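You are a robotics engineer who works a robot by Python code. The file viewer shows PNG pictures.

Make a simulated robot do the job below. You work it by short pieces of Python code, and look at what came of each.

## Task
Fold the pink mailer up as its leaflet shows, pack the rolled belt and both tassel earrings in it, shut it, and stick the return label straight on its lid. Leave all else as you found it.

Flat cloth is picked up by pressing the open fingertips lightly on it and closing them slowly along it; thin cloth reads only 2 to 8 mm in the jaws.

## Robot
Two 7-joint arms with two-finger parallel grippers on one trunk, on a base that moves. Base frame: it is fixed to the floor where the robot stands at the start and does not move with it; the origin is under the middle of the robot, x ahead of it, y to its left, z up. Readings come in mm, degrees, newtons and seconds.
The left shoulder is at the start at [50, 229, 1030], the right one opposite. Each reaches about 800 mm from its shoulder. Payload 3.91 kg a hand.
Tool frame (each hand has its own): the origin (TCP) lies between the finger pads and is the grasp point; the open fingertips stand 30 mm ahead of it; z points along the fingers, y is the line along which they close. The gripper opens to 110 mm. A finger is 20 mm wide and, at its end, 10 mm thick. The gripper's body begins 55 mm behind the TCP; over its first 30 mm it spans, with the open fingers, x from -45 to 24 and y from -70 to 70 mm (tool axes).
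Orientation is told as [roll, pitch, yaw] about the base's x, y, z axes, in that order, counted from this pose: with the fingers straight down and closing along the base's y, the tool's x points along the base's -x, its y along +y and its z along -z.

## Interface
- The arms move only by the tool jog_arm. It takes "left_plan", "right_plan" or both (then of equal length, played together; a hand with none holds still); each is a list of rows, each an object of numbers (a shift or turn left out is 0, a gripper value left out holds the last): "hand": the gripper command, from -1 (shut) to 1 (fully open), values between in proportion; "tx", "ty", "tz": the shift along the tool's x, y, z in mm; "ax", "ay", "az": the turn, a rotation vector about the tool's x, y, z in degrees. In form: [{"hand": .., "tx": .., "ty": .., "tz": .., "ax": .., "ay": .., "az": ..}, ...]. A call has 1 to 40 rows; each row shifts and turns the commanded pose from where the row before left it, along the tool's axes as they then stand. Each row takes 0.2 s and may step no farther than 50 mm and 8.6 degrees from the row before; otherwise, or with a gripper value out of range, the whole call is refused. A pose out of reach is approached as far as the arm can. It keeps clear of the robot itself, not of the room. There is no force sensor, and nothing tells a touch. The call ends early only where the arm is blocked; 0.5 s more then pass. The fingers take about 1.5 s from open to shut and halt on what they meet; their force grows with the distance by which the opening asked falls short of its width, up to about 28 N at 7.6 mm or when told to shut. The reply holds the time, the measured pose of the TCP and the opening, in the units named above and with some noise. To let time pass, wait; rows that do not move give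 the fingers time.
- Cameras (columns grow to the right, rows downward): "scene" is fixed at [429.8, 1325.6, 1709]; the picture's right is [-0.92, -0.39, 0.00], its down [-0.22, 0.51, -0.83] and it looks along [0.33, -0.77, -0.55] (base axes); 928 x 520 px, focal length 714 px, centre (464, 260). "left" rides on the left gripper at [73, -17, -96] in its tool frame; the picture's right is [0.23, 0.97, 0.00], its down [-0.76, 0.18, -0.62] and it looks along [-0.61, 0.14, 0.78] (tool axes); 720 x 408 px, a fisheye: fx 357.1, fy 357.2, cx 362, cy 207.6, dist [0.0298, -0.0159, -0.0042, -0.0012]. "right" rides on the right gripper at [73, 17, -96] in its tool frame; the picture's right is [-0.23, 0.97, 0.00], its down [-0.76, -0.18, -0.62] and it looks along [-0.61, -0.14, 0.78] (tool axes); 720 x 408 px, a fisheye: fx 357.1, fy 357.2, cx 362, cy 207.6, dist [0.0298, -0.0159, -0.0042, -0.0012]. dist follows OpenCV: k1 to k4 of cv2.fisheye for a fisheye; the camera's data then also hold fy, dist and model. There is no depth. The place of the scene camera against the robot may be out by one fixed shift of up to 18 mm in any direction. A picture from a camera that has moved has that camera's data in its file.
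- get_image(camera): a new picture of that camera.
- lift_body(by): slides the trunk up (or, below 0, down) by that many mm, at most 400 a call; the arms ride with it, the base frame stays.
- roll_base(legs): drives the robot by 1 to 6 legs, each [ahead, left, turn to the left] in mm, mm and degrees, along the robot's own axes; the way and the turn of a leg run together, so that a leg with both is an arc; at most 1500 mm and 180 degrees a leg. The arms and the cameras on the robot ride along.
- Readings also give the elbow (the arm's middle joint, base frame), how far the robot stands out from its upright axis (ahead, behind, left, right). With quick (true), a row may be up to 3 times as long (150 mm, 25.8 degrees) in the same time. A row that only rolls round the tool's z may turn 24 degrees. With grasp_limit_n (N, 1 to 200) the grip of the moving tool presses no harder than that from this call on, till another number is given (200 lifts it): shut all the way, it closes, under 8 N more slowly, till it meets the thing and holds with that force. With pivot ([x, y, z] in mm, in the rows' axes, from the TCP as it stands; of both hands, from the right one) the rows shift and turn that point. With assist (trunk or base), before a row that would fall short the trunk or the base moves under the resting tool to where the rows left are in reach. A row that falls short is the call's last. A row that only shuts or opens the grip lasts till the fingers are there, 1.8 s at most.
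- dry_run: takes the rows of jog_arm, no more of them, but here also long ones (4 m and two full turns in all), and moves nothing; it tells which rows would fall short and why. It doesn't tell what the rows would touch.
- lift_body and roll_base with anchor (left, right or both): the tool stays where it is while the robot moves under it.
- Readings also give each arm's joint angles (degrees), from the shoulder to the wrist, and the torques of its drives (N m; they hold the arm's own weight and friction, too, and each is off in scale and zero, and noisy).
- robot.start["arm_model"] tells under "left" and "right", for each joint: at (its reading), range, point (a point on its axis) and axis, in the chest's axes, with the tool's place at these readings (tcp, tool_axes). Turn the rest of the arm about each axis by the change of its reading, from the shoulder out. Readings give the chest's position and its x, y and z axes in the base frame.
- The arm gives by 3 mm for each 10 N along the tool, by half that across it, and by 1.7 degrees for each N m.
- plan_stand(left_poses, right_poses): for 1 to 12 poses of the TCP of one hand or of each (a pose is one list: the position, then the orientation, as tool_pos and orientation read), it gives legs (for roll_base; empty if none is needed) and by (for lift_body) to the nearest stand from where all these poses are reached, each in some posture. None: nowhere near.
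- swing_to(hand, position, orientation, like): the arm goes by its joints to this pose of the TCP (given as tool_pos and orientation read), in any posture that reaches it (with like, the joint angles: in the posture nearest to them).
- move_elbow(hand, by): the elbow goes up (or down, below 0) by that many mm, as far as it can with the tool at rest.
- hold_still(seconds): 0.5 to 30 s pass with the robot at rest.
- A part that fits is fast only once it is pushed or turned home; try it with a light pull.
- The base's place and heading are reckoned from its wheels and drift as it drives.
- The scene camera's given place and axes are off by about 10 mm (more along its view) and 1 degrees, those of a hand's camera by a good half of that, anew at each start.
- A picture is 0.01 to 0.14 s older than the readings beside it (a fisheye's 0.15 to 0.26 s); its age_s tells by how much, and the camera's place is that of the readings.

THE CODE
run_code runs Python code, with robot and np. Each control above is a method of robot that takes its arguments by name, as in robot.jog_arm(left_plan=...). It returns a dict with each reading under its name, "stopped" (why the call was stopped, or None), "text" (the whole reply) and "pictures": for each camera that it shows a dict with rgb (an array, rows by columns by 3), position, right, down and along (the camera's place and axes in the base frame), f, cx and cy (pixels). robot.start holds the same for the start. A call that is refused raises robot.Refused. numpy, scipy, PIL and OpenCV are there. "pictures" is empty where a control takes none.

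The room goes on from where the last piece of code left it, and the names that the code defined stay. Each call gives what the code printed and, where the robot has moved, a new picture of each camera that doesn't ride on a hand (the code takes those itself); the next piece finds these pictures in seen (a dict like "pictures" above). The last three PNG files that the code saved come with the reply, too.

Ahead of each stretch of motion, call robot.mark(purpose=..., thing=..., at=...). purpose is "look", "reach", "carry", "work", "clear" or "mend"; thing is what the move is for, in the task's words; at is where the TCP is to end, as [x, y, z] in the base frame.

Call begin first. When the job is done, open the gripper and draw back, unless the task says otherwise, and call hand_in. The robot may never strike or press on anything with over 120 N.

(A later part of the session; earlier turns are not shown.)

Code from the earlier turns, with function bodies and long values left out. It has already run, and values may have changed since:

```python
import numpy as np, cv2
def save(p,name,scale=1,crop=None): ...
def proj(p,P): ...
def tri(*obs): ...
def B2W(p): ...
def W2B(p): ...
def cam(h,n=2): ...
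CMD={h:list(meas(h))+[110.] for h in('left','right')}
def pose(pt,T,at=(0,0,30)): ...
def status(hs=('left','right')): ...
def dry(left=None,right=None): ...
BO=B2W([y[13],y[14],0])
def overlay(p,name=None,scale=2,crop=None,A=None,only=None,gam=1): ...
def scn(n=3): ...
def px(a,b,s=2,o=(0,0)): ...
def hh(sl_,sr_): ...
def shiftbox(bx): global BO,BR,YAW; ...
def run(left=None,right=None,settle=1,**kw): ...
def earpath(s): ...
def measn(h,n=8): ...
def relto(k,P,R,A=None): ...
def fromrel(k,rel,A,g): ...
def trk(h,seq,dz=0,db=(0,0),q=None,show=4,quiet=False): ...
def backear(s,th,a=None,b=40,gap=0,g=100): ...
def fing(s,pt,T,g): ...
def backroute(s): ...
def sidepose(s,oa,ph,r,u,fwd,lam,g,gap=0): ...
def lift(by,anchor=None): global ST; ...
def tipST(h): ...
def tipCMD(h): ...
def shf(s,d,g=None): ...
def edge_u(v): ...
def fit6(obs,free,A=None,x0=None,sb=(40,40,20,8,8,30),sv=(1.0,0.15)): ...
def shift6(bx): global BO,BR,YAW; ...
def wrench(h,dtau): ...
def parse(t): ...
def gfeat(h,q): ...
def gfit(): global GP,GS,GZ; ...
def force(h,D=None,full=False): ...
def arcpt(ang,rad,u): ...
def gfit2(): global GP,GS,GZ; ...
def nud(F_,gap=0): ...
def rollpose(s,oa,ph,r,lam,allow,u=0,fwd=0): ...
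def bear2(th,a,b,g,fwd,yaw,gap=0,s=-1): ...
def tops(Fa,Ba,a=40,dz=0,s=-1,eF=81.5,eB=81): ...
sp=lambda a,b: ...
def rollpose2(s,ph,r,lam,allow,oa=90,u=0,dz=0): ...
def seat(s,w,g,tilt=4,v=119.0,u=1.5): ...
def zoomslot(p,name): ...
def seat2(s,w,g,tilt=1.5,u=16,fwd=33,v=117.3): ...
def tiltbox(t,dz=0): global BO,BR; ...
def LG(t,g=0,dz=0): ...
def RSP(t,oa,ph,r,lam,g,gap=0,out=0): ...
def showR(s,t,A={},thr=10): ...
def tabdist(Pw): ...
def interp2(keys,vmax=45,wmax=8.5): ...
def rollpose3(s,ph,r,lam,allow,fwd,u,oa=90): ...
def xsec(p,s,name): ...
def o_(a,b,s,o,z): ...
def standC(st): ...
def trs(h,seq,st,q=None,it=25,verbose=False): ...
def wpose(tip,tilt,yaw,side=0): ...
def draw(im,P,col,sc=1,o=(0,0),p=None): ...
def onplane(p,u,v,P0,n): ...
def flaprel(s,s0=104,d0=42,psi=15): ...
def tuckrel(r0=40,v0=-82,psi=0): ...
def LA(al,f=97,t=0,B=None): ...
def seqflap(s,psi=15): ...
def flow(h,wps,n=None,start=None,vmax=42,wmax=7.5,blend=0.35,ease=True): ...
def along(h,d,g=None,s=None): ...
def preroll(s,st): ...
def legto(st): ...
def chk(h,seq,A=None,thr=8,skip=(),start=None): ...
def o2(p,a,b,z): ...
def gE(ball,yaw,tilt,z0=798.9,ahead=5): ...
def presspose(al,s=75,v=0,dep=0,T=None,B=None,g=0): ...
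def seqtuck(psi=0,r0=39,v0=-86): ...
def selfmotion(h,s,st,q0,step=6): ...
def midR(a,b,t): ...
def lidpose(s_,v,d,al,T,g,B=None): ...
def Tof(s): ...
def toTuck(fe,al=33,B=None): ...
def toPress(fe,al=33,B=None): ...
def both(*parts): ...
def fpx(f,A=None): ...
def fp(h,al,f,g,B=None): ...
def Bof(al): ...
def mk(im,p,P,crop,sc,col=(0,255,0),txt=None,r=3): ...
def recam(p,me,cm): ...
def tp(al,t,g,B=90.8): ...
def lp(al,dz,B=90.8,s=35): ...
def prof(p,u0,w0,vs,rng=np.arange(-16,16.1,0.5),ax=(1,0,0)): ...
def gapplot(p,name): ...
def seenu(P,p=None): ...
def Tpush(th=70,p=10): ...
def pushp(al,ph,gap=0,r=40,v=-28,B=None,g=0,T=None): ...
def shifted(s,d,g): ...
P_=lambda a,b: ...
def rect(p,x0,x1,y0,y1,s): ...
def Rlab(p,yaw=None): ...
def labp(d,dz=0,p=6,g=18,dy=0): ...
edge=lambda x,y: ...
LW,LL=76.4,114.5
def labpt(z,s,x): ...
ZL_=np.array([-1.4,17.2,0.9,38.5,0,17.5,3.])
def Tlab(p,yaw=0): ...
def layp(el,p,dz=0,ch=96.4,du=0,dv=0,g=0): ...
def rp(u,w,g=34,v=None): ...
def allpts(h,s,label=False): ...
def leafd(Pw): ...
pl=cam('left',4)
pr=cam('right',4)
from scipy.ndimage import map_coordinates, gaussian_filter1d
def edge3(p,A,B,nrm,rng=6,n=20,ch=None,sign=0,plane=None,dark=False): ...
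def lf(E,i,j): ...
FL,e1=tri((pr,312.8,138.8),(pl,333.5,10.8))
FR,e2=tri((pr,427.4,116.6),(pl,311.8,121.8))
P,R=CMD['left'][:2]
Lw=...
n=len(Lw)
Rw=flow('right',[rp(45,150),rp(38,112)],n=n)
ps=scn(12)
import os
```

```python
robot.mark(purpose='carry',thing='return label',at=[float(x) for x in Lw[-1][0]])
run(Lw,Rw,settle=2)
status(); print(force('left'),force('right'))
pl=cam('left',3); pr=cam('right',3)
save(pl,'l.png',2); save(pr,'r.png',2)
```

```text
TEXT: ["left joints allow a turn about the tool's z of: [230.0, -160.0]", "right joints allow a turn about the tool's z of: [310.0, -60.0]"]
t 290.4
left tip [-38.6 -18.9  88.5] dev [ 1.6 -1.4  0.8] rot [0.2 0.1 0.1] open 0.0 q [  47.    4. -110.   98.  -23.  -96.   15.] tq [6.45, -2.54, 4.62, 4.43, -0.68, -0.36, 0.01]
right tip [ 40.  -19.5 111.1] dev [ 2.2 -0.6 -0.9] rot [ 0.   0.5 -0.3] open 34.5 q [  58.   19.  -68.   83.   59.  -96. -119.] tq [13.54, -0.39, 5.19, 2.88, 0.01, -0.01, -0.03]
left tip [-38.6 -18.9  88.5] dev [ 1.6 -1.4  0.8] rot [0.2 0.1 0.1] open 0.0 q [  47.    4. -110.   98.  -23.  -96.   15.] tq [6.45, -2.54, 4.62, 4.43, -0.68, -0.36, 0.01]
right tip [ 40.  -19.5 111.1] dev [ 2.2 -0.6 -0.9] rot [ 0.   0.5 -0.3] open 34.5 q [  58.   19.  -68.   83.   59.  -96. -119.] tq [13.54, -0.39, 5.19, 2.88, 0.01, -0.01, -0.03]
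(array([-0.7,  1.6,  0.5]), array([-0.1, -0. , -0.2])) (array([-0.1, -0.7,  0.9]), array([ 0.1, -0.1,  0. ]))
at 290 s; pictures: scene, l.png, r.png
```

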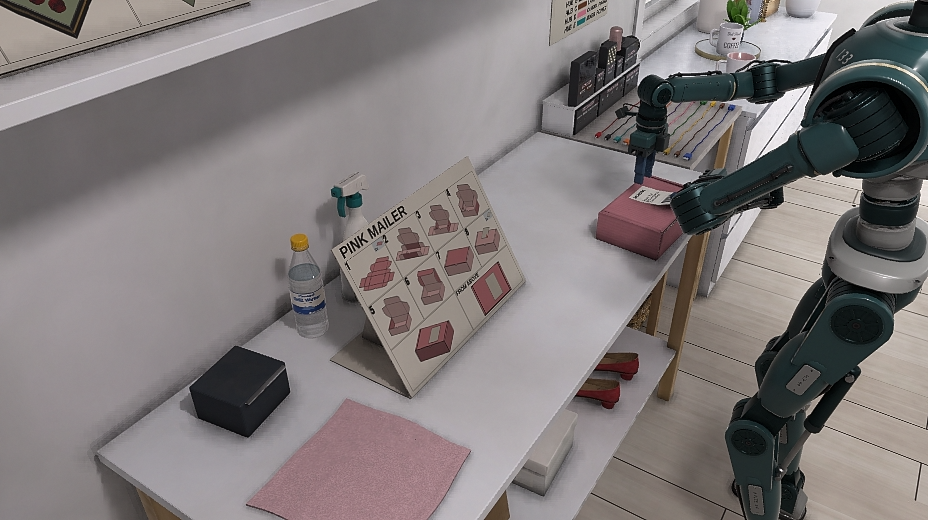

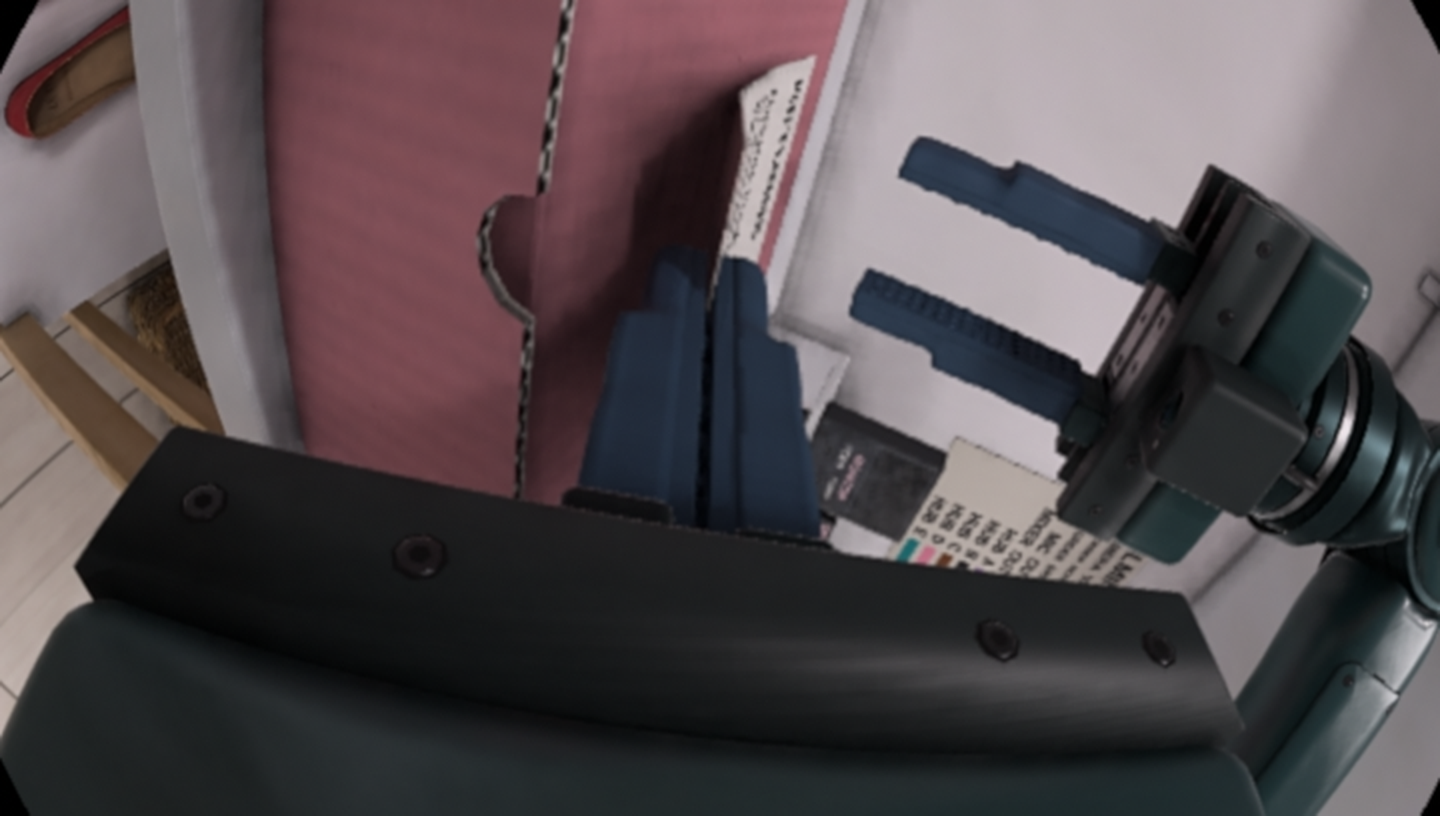

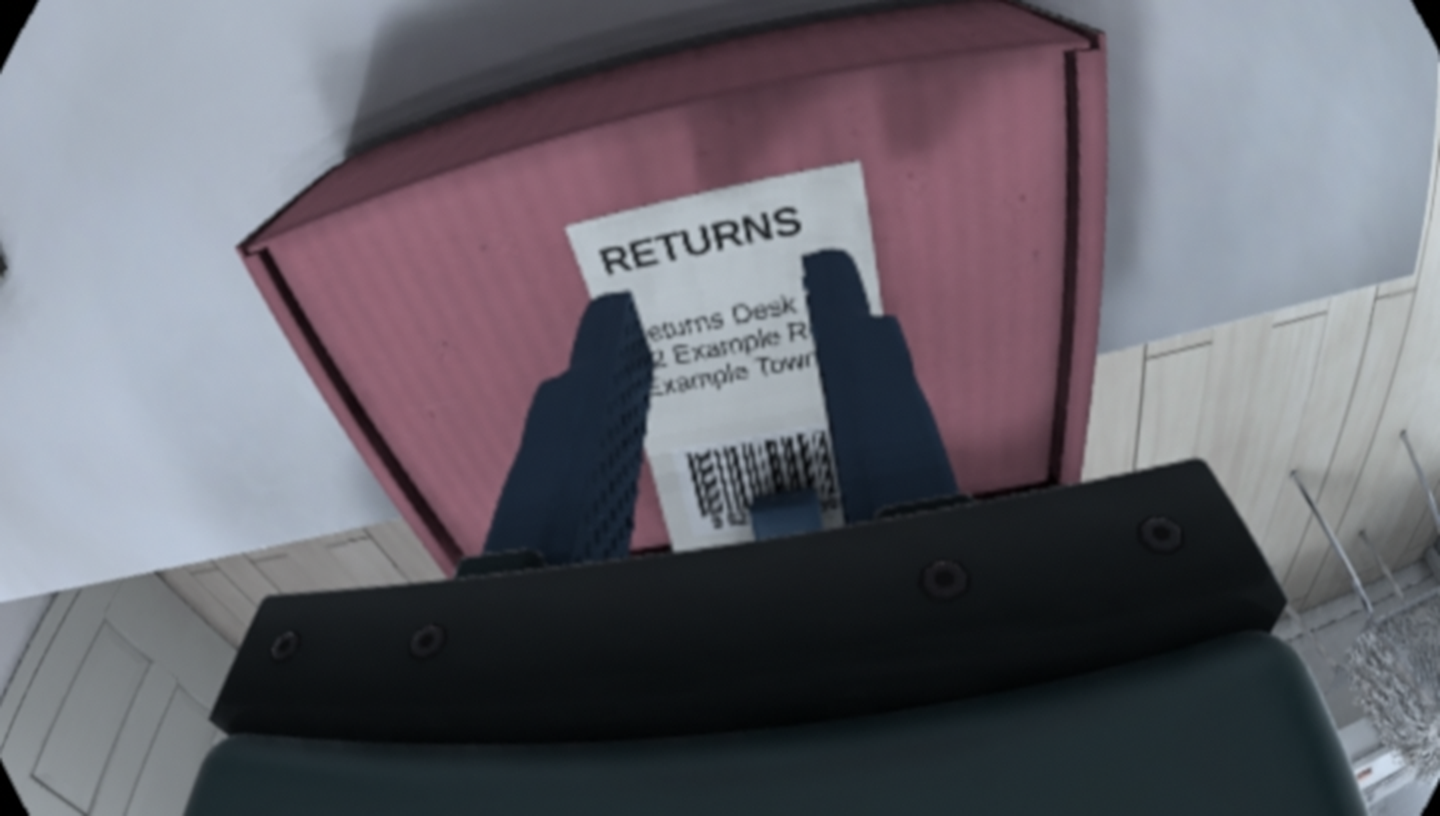

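```python
def boxlines(p,vr=(-100,100),ur=(70,-60)):
    print('R outer',lf(edge3(p,(ur[0],-121.3,73.5),(ur[1],-121.3,73.5),(0,1,0),ch=(0,1,0),sign=-1),0,1))
    print('L outer',lf(edge3(p,(ur[0],121.9,73.5),(ur[1],121.9,73.5),(0,1,0),ch=(0,1,0),sign=1),0,1))
    print('hinge',lf(edge3(p,(73,vr[0],74),(73,vr[1],74),(1,0,0),sign=-1),1,0))
boxlines(pr)
print('label far',lf(edge3(pr,(55,-52,74.5),(55,14,74.5),(1,0,0),ch=(0,1,0),sign=-1),1,0))
print('label left',lf(edge3(pr,(52,19,74.5),(32,19,74.5),(0,1,0),ch=(0,1,0),sign=-1,rng=4),0,1))
print('label right',lf(edge3(pr,(52,-57,74.5),(10,-57,74.5),(0,1,0),ch=(0,1,0),sign=1,rng=4),0,1))
for a in ((566,227),(860,160)): print(W2B(o2(pr,*a,BO[2]+74.5)))
X,e=tri((pr,*px(566,227)),(pl,*px(815,57))); print(W2B(X),e)
```

```text
R outer (np.float64(-0.01), np.float64(-121.8), 0.08, 20)
L outer (np.float64(-0.32), np.float64(119.9), 0.1, 20)
hinge (np.float64(0.06), np.float64(75.2), 0.18, 20)
label far (np.float64(-0.3), np.float64(52.8), 0.08, 20)
label left (np.float64(-0.11), np.float64(19.3), 0.06, 20)
label right (np.float64(0.35), np.float64(-56.3), 0.07, 20)
[52.4 18.8 74.5]
[ 53.2 -56.   74.5]
[52.9 18.5 75.7] [0.2, 0.2]
at 290 s; pictures: none, as the robot has not moved
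```

```python
Rw=[rp(36,97),rp(34,83),rp(34,76),rp(34,72),rp(34,69)]
robot.mark(purpose='work',thing='return label',at=[float(x) for x in Rw[-1][0]])
run(None,Rw,settle=2)
print(force('left'),force('right'))
pl=cam('left',2); pr=cam('right',2)
save(pl,'l.png',2); save(pr,'r.png',2)
```

```text
TEXT: ["right joints allow a turn about the tool's z of: [300.0, -50.0]"]
t 292.1
right tip [ 34.7 -19.2  73.7] dev [ 0.5 -0.2  4.7] rot [ 0.  -0.3 -0.1] open 34.5 q [  55.   19.  -70.   81.   56.  -92. -120.] tq [8.27, -0.13, 2.54, 1.39, -0.25, 0.94, 0.07]
(array([-1.8,  1.2,  0.8]), array([-0.1,  0.1, -0.1])) (array([  1.7,   1.6, -12.6]), array([ 0.3, -0.3, -0.1]))
at 292 s; pictures: scene, l.png, r.png
```

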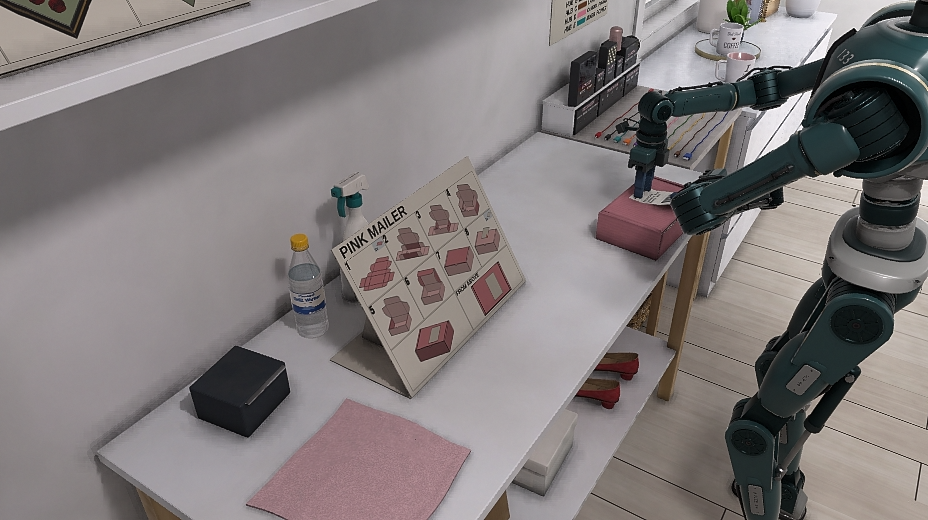

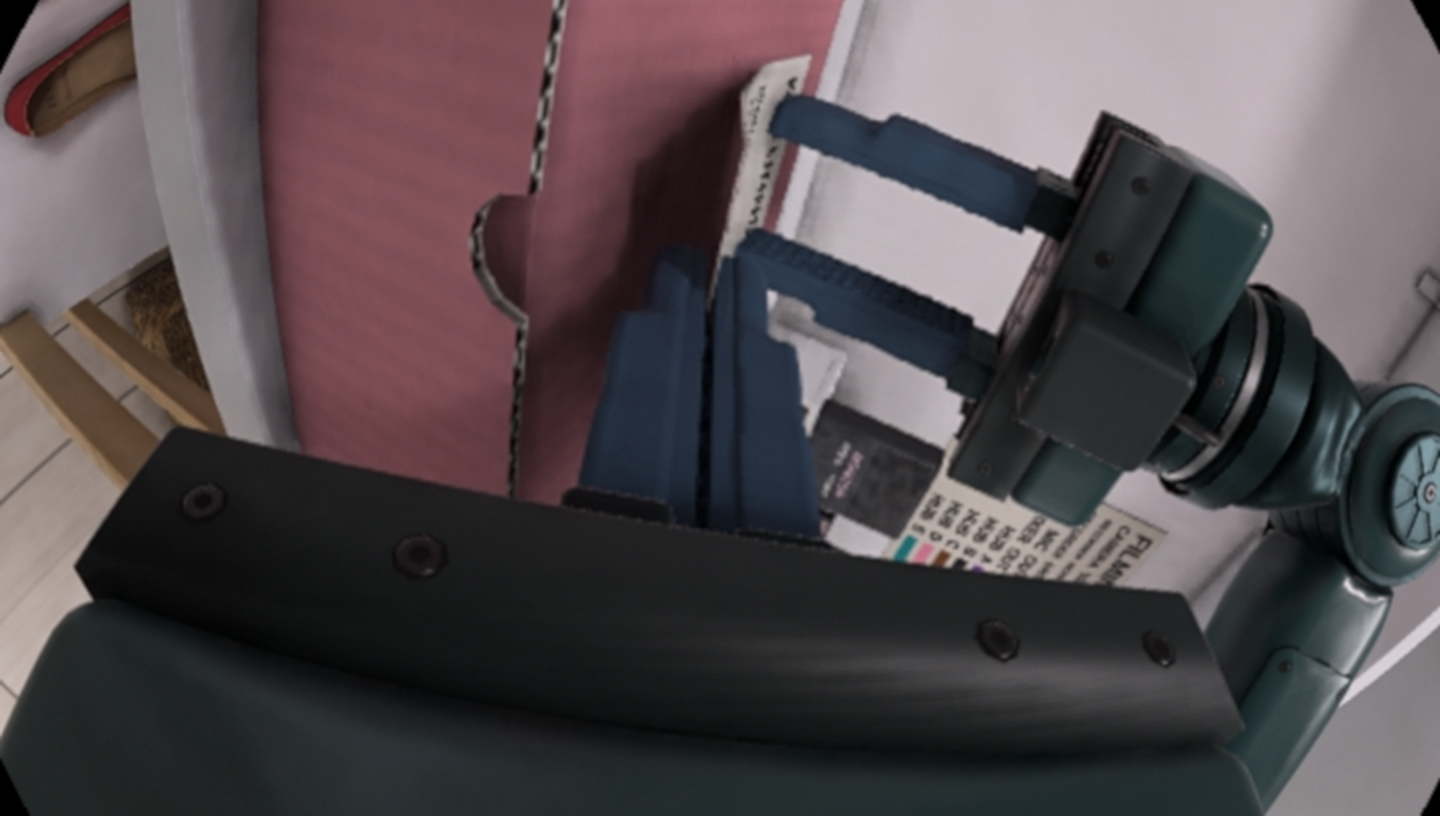

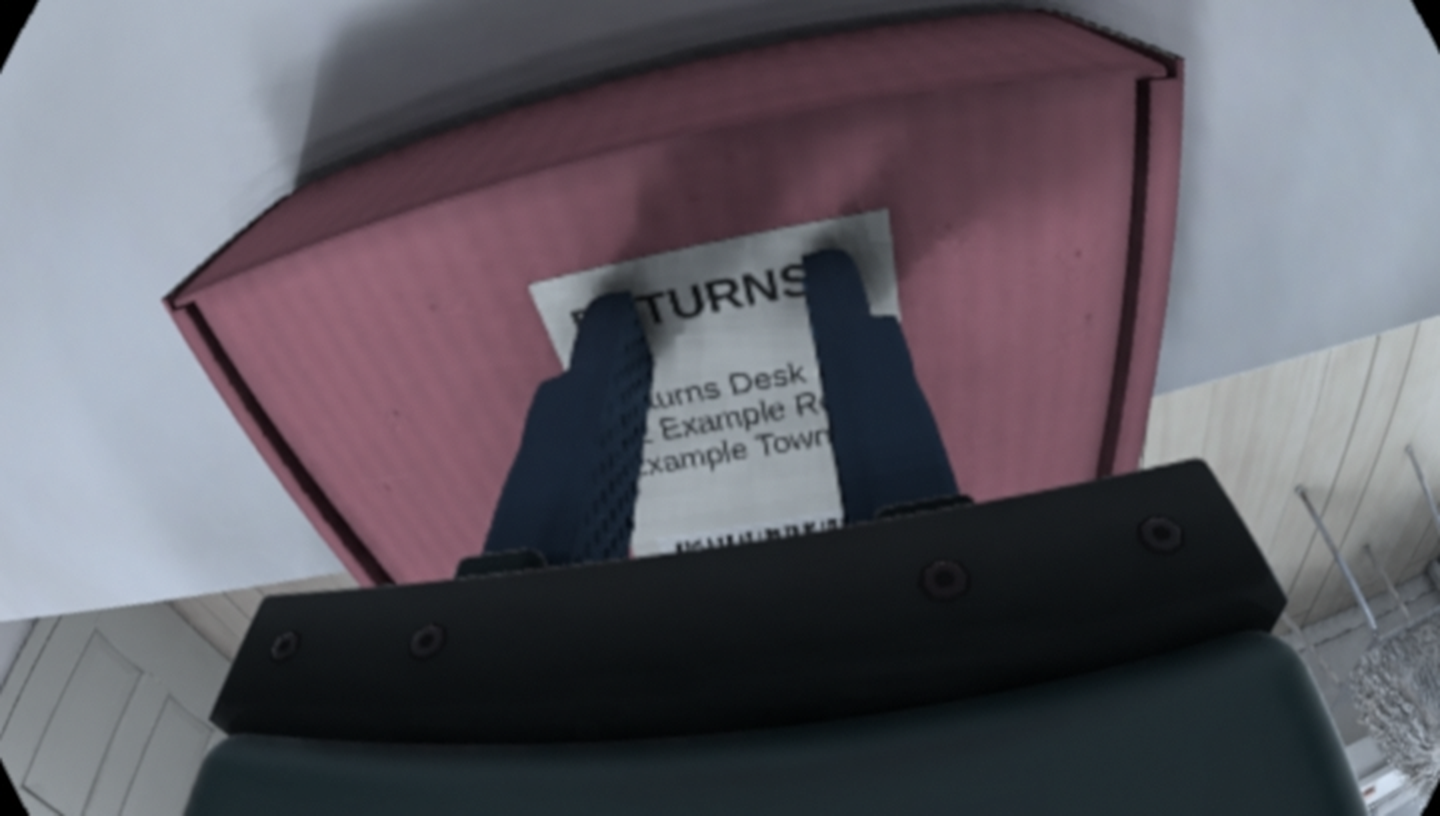

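```python
P,R,_=CMD['left']; up=R[:,1]; z=R[:,2]
s1=(P+up*2,R,6); s2=(P+up*4.5,R,11); s3=(P+up*4.5-z*10,R,11); s4=(P+up*4.5-z*28,R,11)
endL=(*pose((-120,60,190),Tlab(28,-12)),90)
mid=(P+up*12-z*55,R,16)
Lw=[s1,s2,s3,s4]+flow('left',[mid,endL],start=s4,vmax=36)
for a in Lw: print(W2B(a[0]+a[1]@[0,0,30]),round(a[2]),hh(a,CMD['right']))
chk('left',Lw,thr=8)
ok=dry(Lw,None)
if ok:
    robot.mark(purpose='clear',thing='return label',at=[float(x) for x in Lw[-1][0]])
    run(Lw,None,settle=2)
    print(force('left'),force('right'))
    pl=cam('left',2); pr=cam('right',2)
    save(pl,'l.png',2); save(pr,'r.png',2)
```

```text
[-39.4 -17.6  89.6] 6 59
[-38.5 -17.6  91.9] 11 56
[-47.7 -17.4  95.6] 11 56
[-64.4 -17.2 102.4] 11 61
[-80.5 -14.7 116. ] 17 65
[-95.    2.7 137.3] 35 70
[-105.    25.8  158.6] 57 76
[-115.1   49.   179.9] 79 86
[-120.   60.  190.] 90 94
left -0.5 f-/lid 5
left 0 f-/lid 5
left 0.5 f-/lid 5
left 1 f-/lid 5
left 1.5 f-/lid 7
left hand would fall short: row 8, 9 (row 8: the arm would meet the robot's body; short by 17.0 mm and 2.0 degrees; no clear posture reaches the last pose from here; it does with the base -71.0 mm ahead and 71.0 to the left; it does with the tool turned by [7.0, 13.0, 0.0] degrees about the base axes; with assist the robot looks for a place from which the rows are in reach)
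at 292 s; pictures: scene
```

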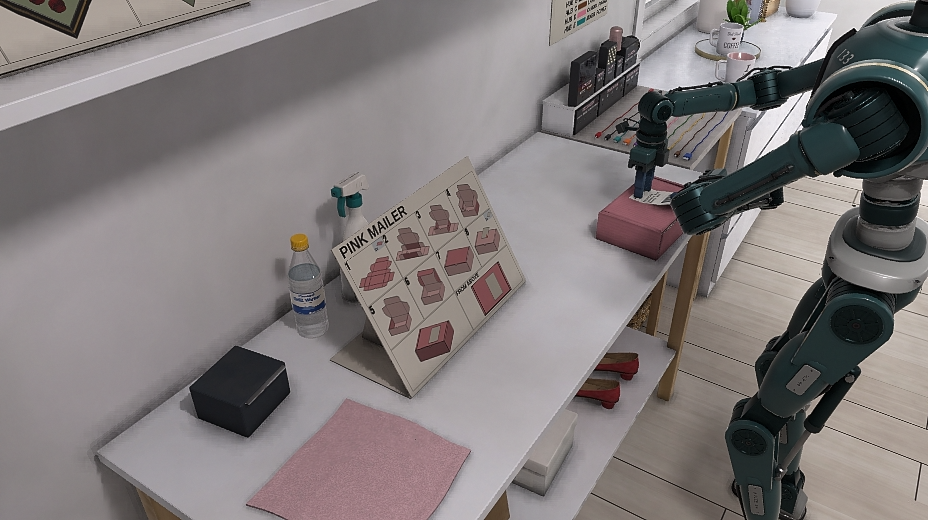

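```python
endL=(*pose((-85,150,185),Tlab(36,-35)),100)
mid=(P+up*12-z*55,R,16)
Lw=[s1,s2,s3,s4]+flow('left',[mid,endL],start=s4,vmax=40)
for a in Lw: print(W2B(a[0]+a[1]@[0,0,30]),round(a[2]),hh(a,CMD['right']))
print('to later presses',hh(endL,rp(-42,68)),hh(endL,rp(-10,200,g=110)))
chk('left',Lw,thr=8)
ok=dry(Lw,None)
if ok:
    robot.mark(purpose='clear',thing='return label',at=[float(x) for x in Lw[-1][0]])
    run(Lw,None,settle=2)
    print(force('left'),force('right'))
    pl=cam('left',2); pr=cam('right',2)
    save(pl,'l.png',2); save(pr,'r.png',2)
```

```text
[-39.4 -17.6  89.6] 6 59
[-38.5 -17.6  91.9] 11 56
[-47.7 -17.4  95.6] 11 56
[-64.4 -17.2 102.4] 11 61
[-79.3 -14.3 114.9] 16 65
[-85.7   9.6 129.9] 29 62
[-84.9  41.  142.3] 45 63
[-84.5  72.6 154.7] 61 74
[-84.5 104.4 167.2] 77 86
[-84.8 136.4 179.7] 93 103
[-85. 150. 185.] 100 112
to later presses 85 82
left -0.5 f-/lid 5
left 0 f-/lid 5
left 0.5 f-/lid 5
left 1 f-/lid 5
left 1.5 f-/lid 7
every row is in reach
TEXT: ["left joints allow a turn about the tool's z of: [180.0, -290.0]"]
t 295.3
left tip [-83.3 147.4 183.6] dev [ 1.5 -2.7 -1.5] rot [ 0.1 -0.3  0.3] open 100.4 q [  82.   62. -123.  142.   -5.  -45.   -7.] tq [6.18, 1.09, 4.8, 3.39, -0.34, 0.07, 0.0]
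(array([ 1.4, -0.3,  0.2]), array([ 0. ,  0.2, -0.1])) (array([  2.6,   1.9, -11.5]), array([0.1, 0.1, 0. ]))
at 295 s; pictures: scene, l.png, r.png
```

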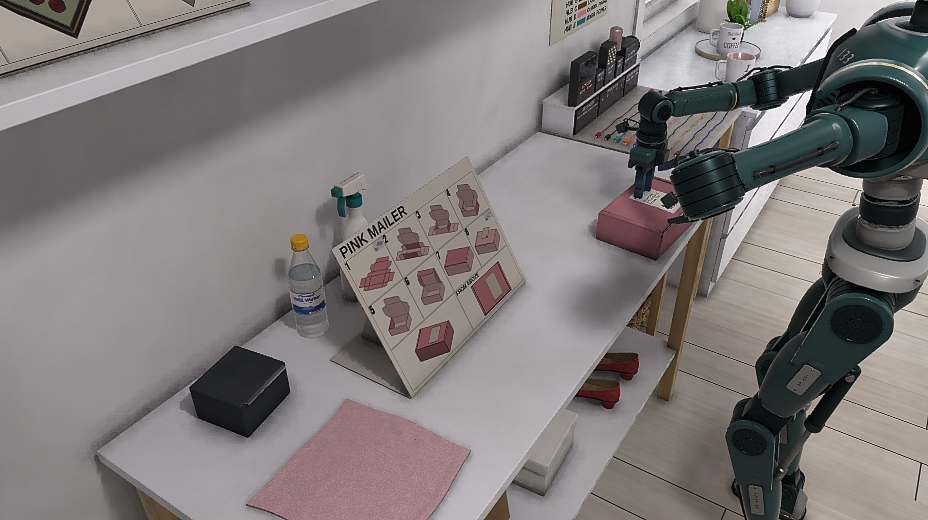

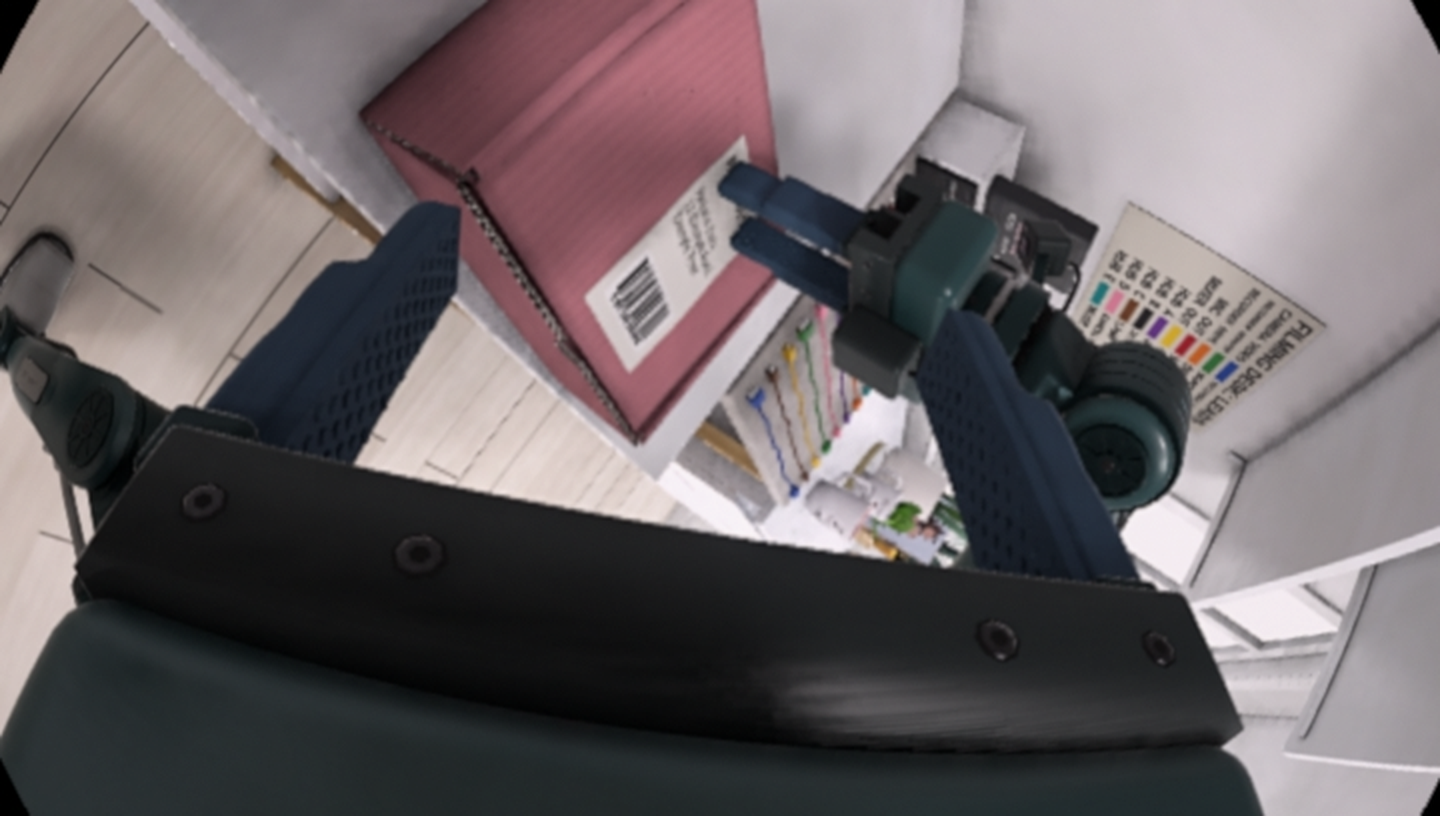

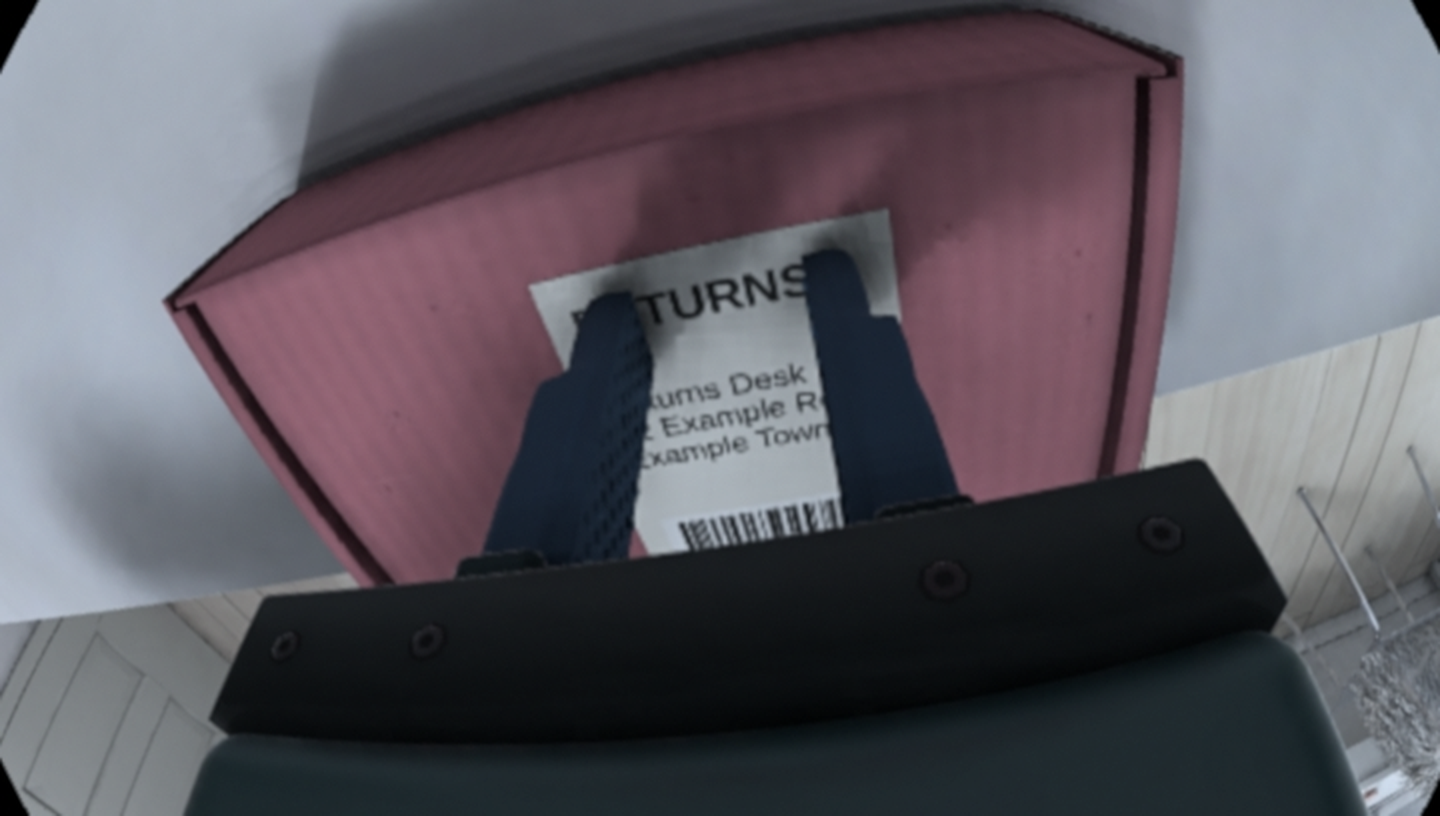

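```python
Rw=[rp(34,78),rp(26,85),rp(6,85),rp(-4,79),rp(-4,73),rp(-4,68)]
print(dry(None,Rw))
robot.mark(purpose='work',thing='return label',at=[float(x) for x in Rw[-1][0]])
run(None,Rw,settle=2)
print(force('right'))
pl=cam('left',2); pr=cam('right',2)
save(pl,'l.png',4,(160,0,420,240)); save(pr,'r.png',2)
```

```text
every row is in reach
True
TEXT: ["right joints allow a turn about the tool's z of: [250.0, -60.0]"]
t 297.0
right tip [ -3.3 -18.6  73.2] dev [0.6 0.4 5.2] rot [-0.  -0.3 -0.1] open 34.5 q [  52.   22.  -71.   91.   55.  -93. -114.] tq [8.73, 0.4, 2.65, 1.35, -0.1, 0.68, -0.04]
(array([  1.9,   0.6, -10.6]), array([ 0.3, -0. ,  0. ]))
at 297 s; pictures: scene, l.png, r.png
```

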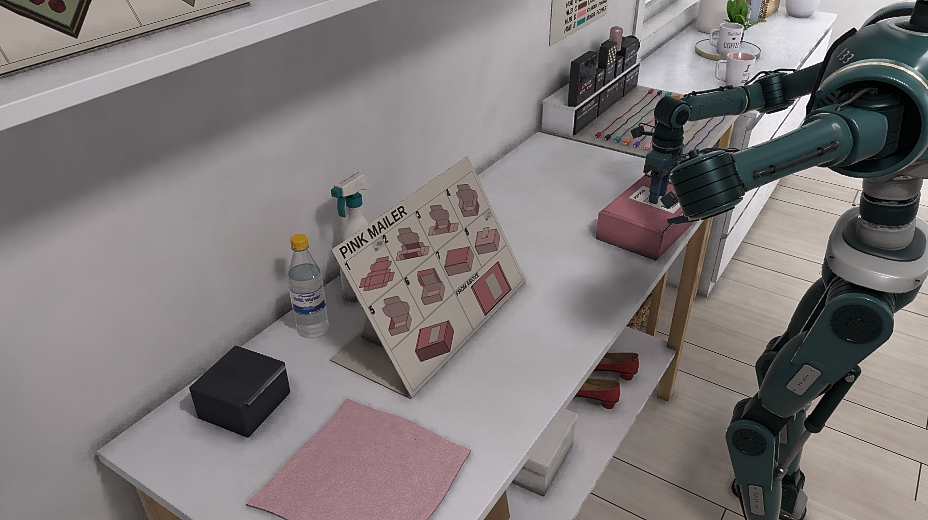

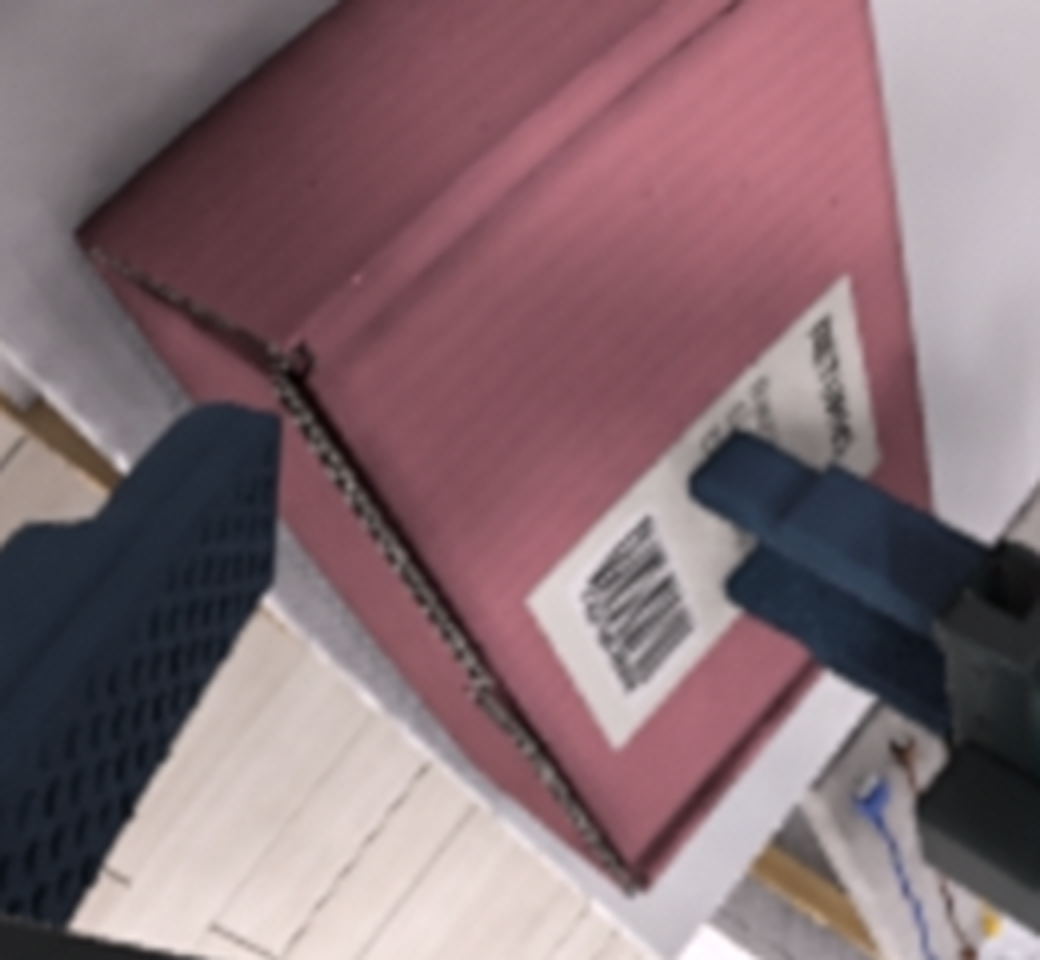

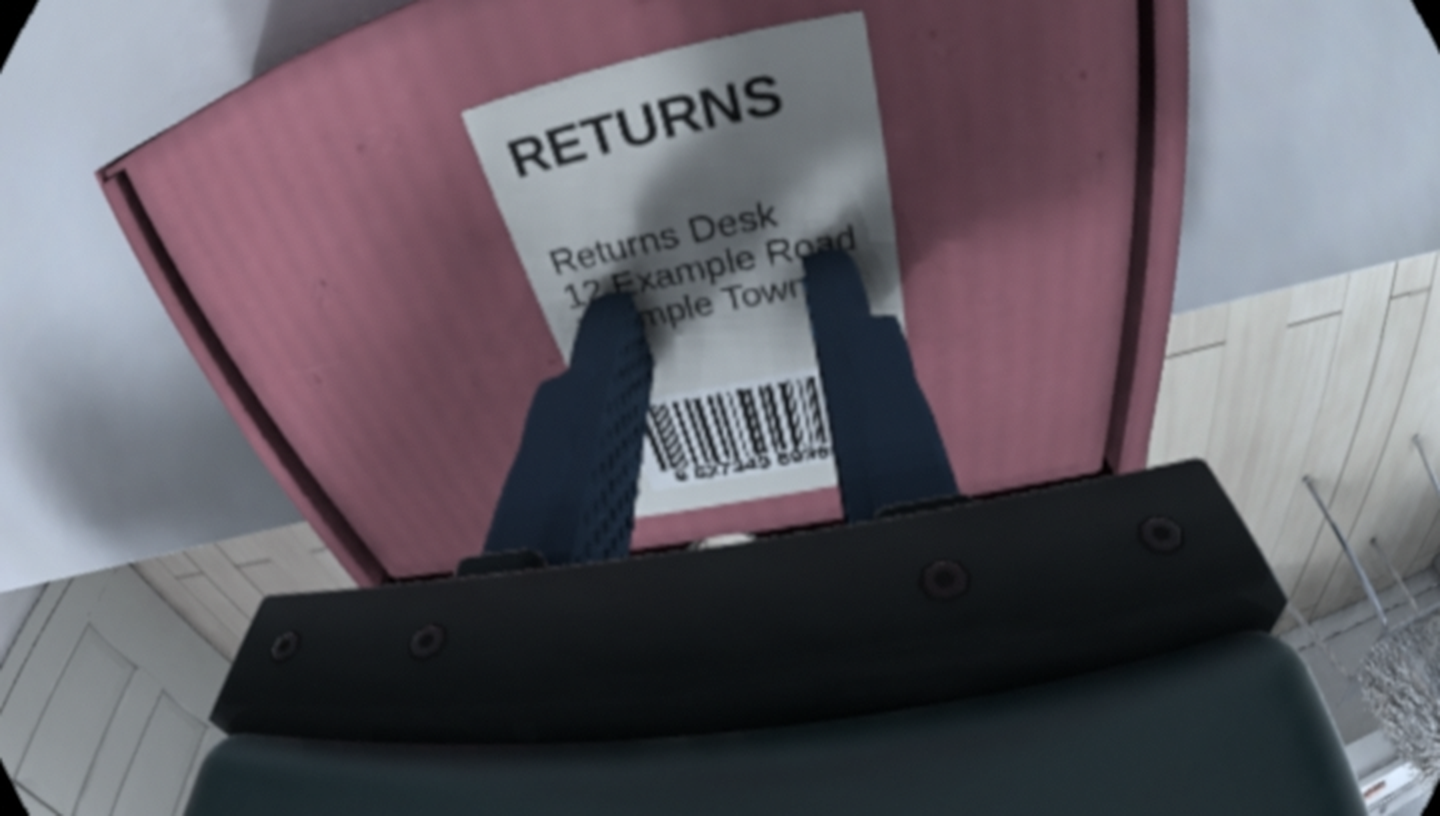

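```python
Rw=[rp(-4,78),rp(-12,85),rp(-33,85),rp(-43,79),rp(-43,72.5),rp(-43,66.5)]
print(dry(None,Rw), [hh(CMD['left'],r) for r in Rw])
robot.mark(purpose='work',thing='return label',at=[float(x) for x in Rw[-1][0]])
run(None,Rw,settle=2)
print(force('right'))
pl=cam('left',2); pr=cam('right',2)
save(pl,'l.png',4,(160,0,420,240)); save(pr,'r.png',2)
```

```text
every row is in reach
True [88, 82, 78, 80, 83, 86]
TEXT: ["right joints allow a turn about the tool's z of: [310.0, -70.0]"]
t 298.7
right tip [-41.5 -18.6  72.5] dev [1.3 0.4 6. ] rot [-0.1 -0.5 -0.2] open 34.5 q [  49.   24.  -72.  100.   53.  -95. -108.] tq [7.54, -0.51, 2.0, 1.62, 0.13, 0.73, 0.01]
(array([  0.6,   2.6, -11.5]), array([ 0.1, -0. , -0. ]))
at 299 s; pictures: scene, l.png, r.png
```

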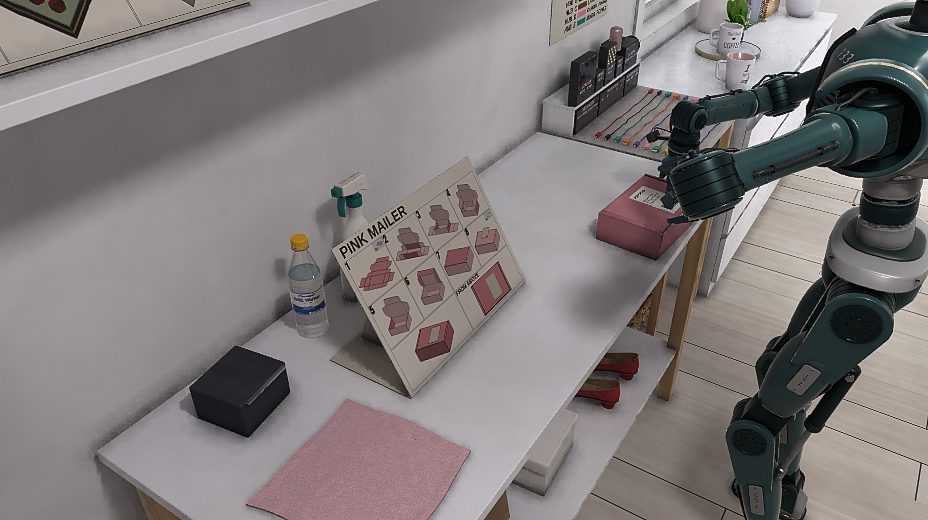

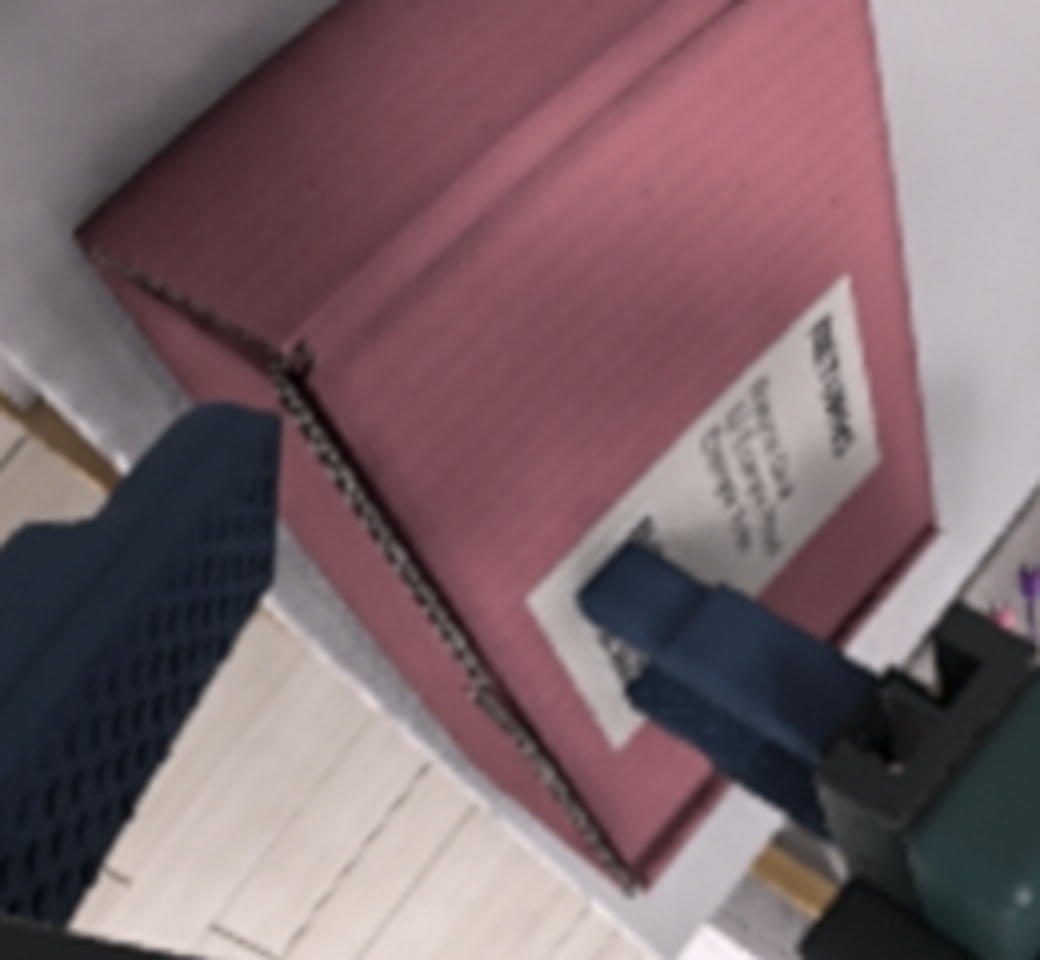

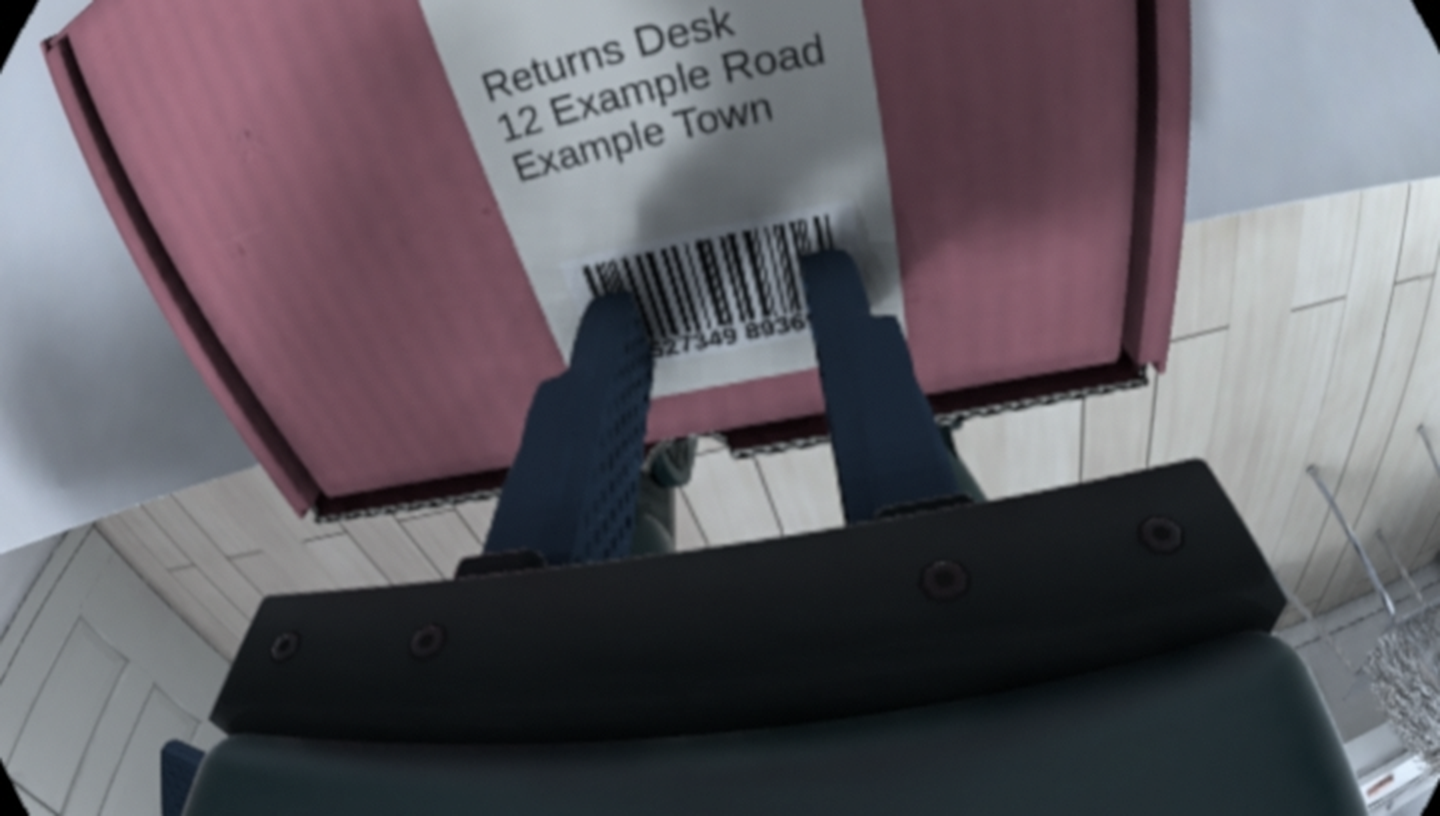

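```python
endR=rp(25,235,g=110,v=-45)
Rw=[rp(-43,76),rp(-42,90)]; Rw+=flow('right',[rp(-30,130,g=60,v=-25),endR],start=Rw[-1],vmax=42)
ok=dry(None,Rw); print([hh(CMD['left'],r) for r in Rw]); chk('right',Rw[1:],thr=8,start=Rw[1])
if ok:
    robot.mark(purpose='clear',thing='return label',at=[float(x) for x in Rw[-1][0]])
    run(None,Rw,settle=2)
    print(force('right'),force('left'))
    pl=cam('left',4); pr=cam('right',4)
    save(pl,'l.png',4,(160,0,420,240)); save(pr,'r.png',2)
```

```text
every row is in reach
[82, 76, 74, 82, 100, 120, 127]
TEXT: ["right joints allow a turn about the tool's z of: [280.0, -60.0]"]
t 300.7
right tip [ 26.  -45.7 232.6] dev [ 1.  -0.6 -2.4] rot [-0.1 -0.  -0.1] open 109.7 q [  75.   27.  -72.   96.   77. -102. -112.] tq [13.81, -0.21, 6.06, 1.3, -0.02, -0.05, 0.0]
(array([0.1, 0.1, 1.5]), array([-0.1, -0. , -0. ])) (array([0.5, 0.4, 1.2]), array([ 0.1,  0.2, -0.1]))
at 301 s; pictures: scene, l.png, r.png
```

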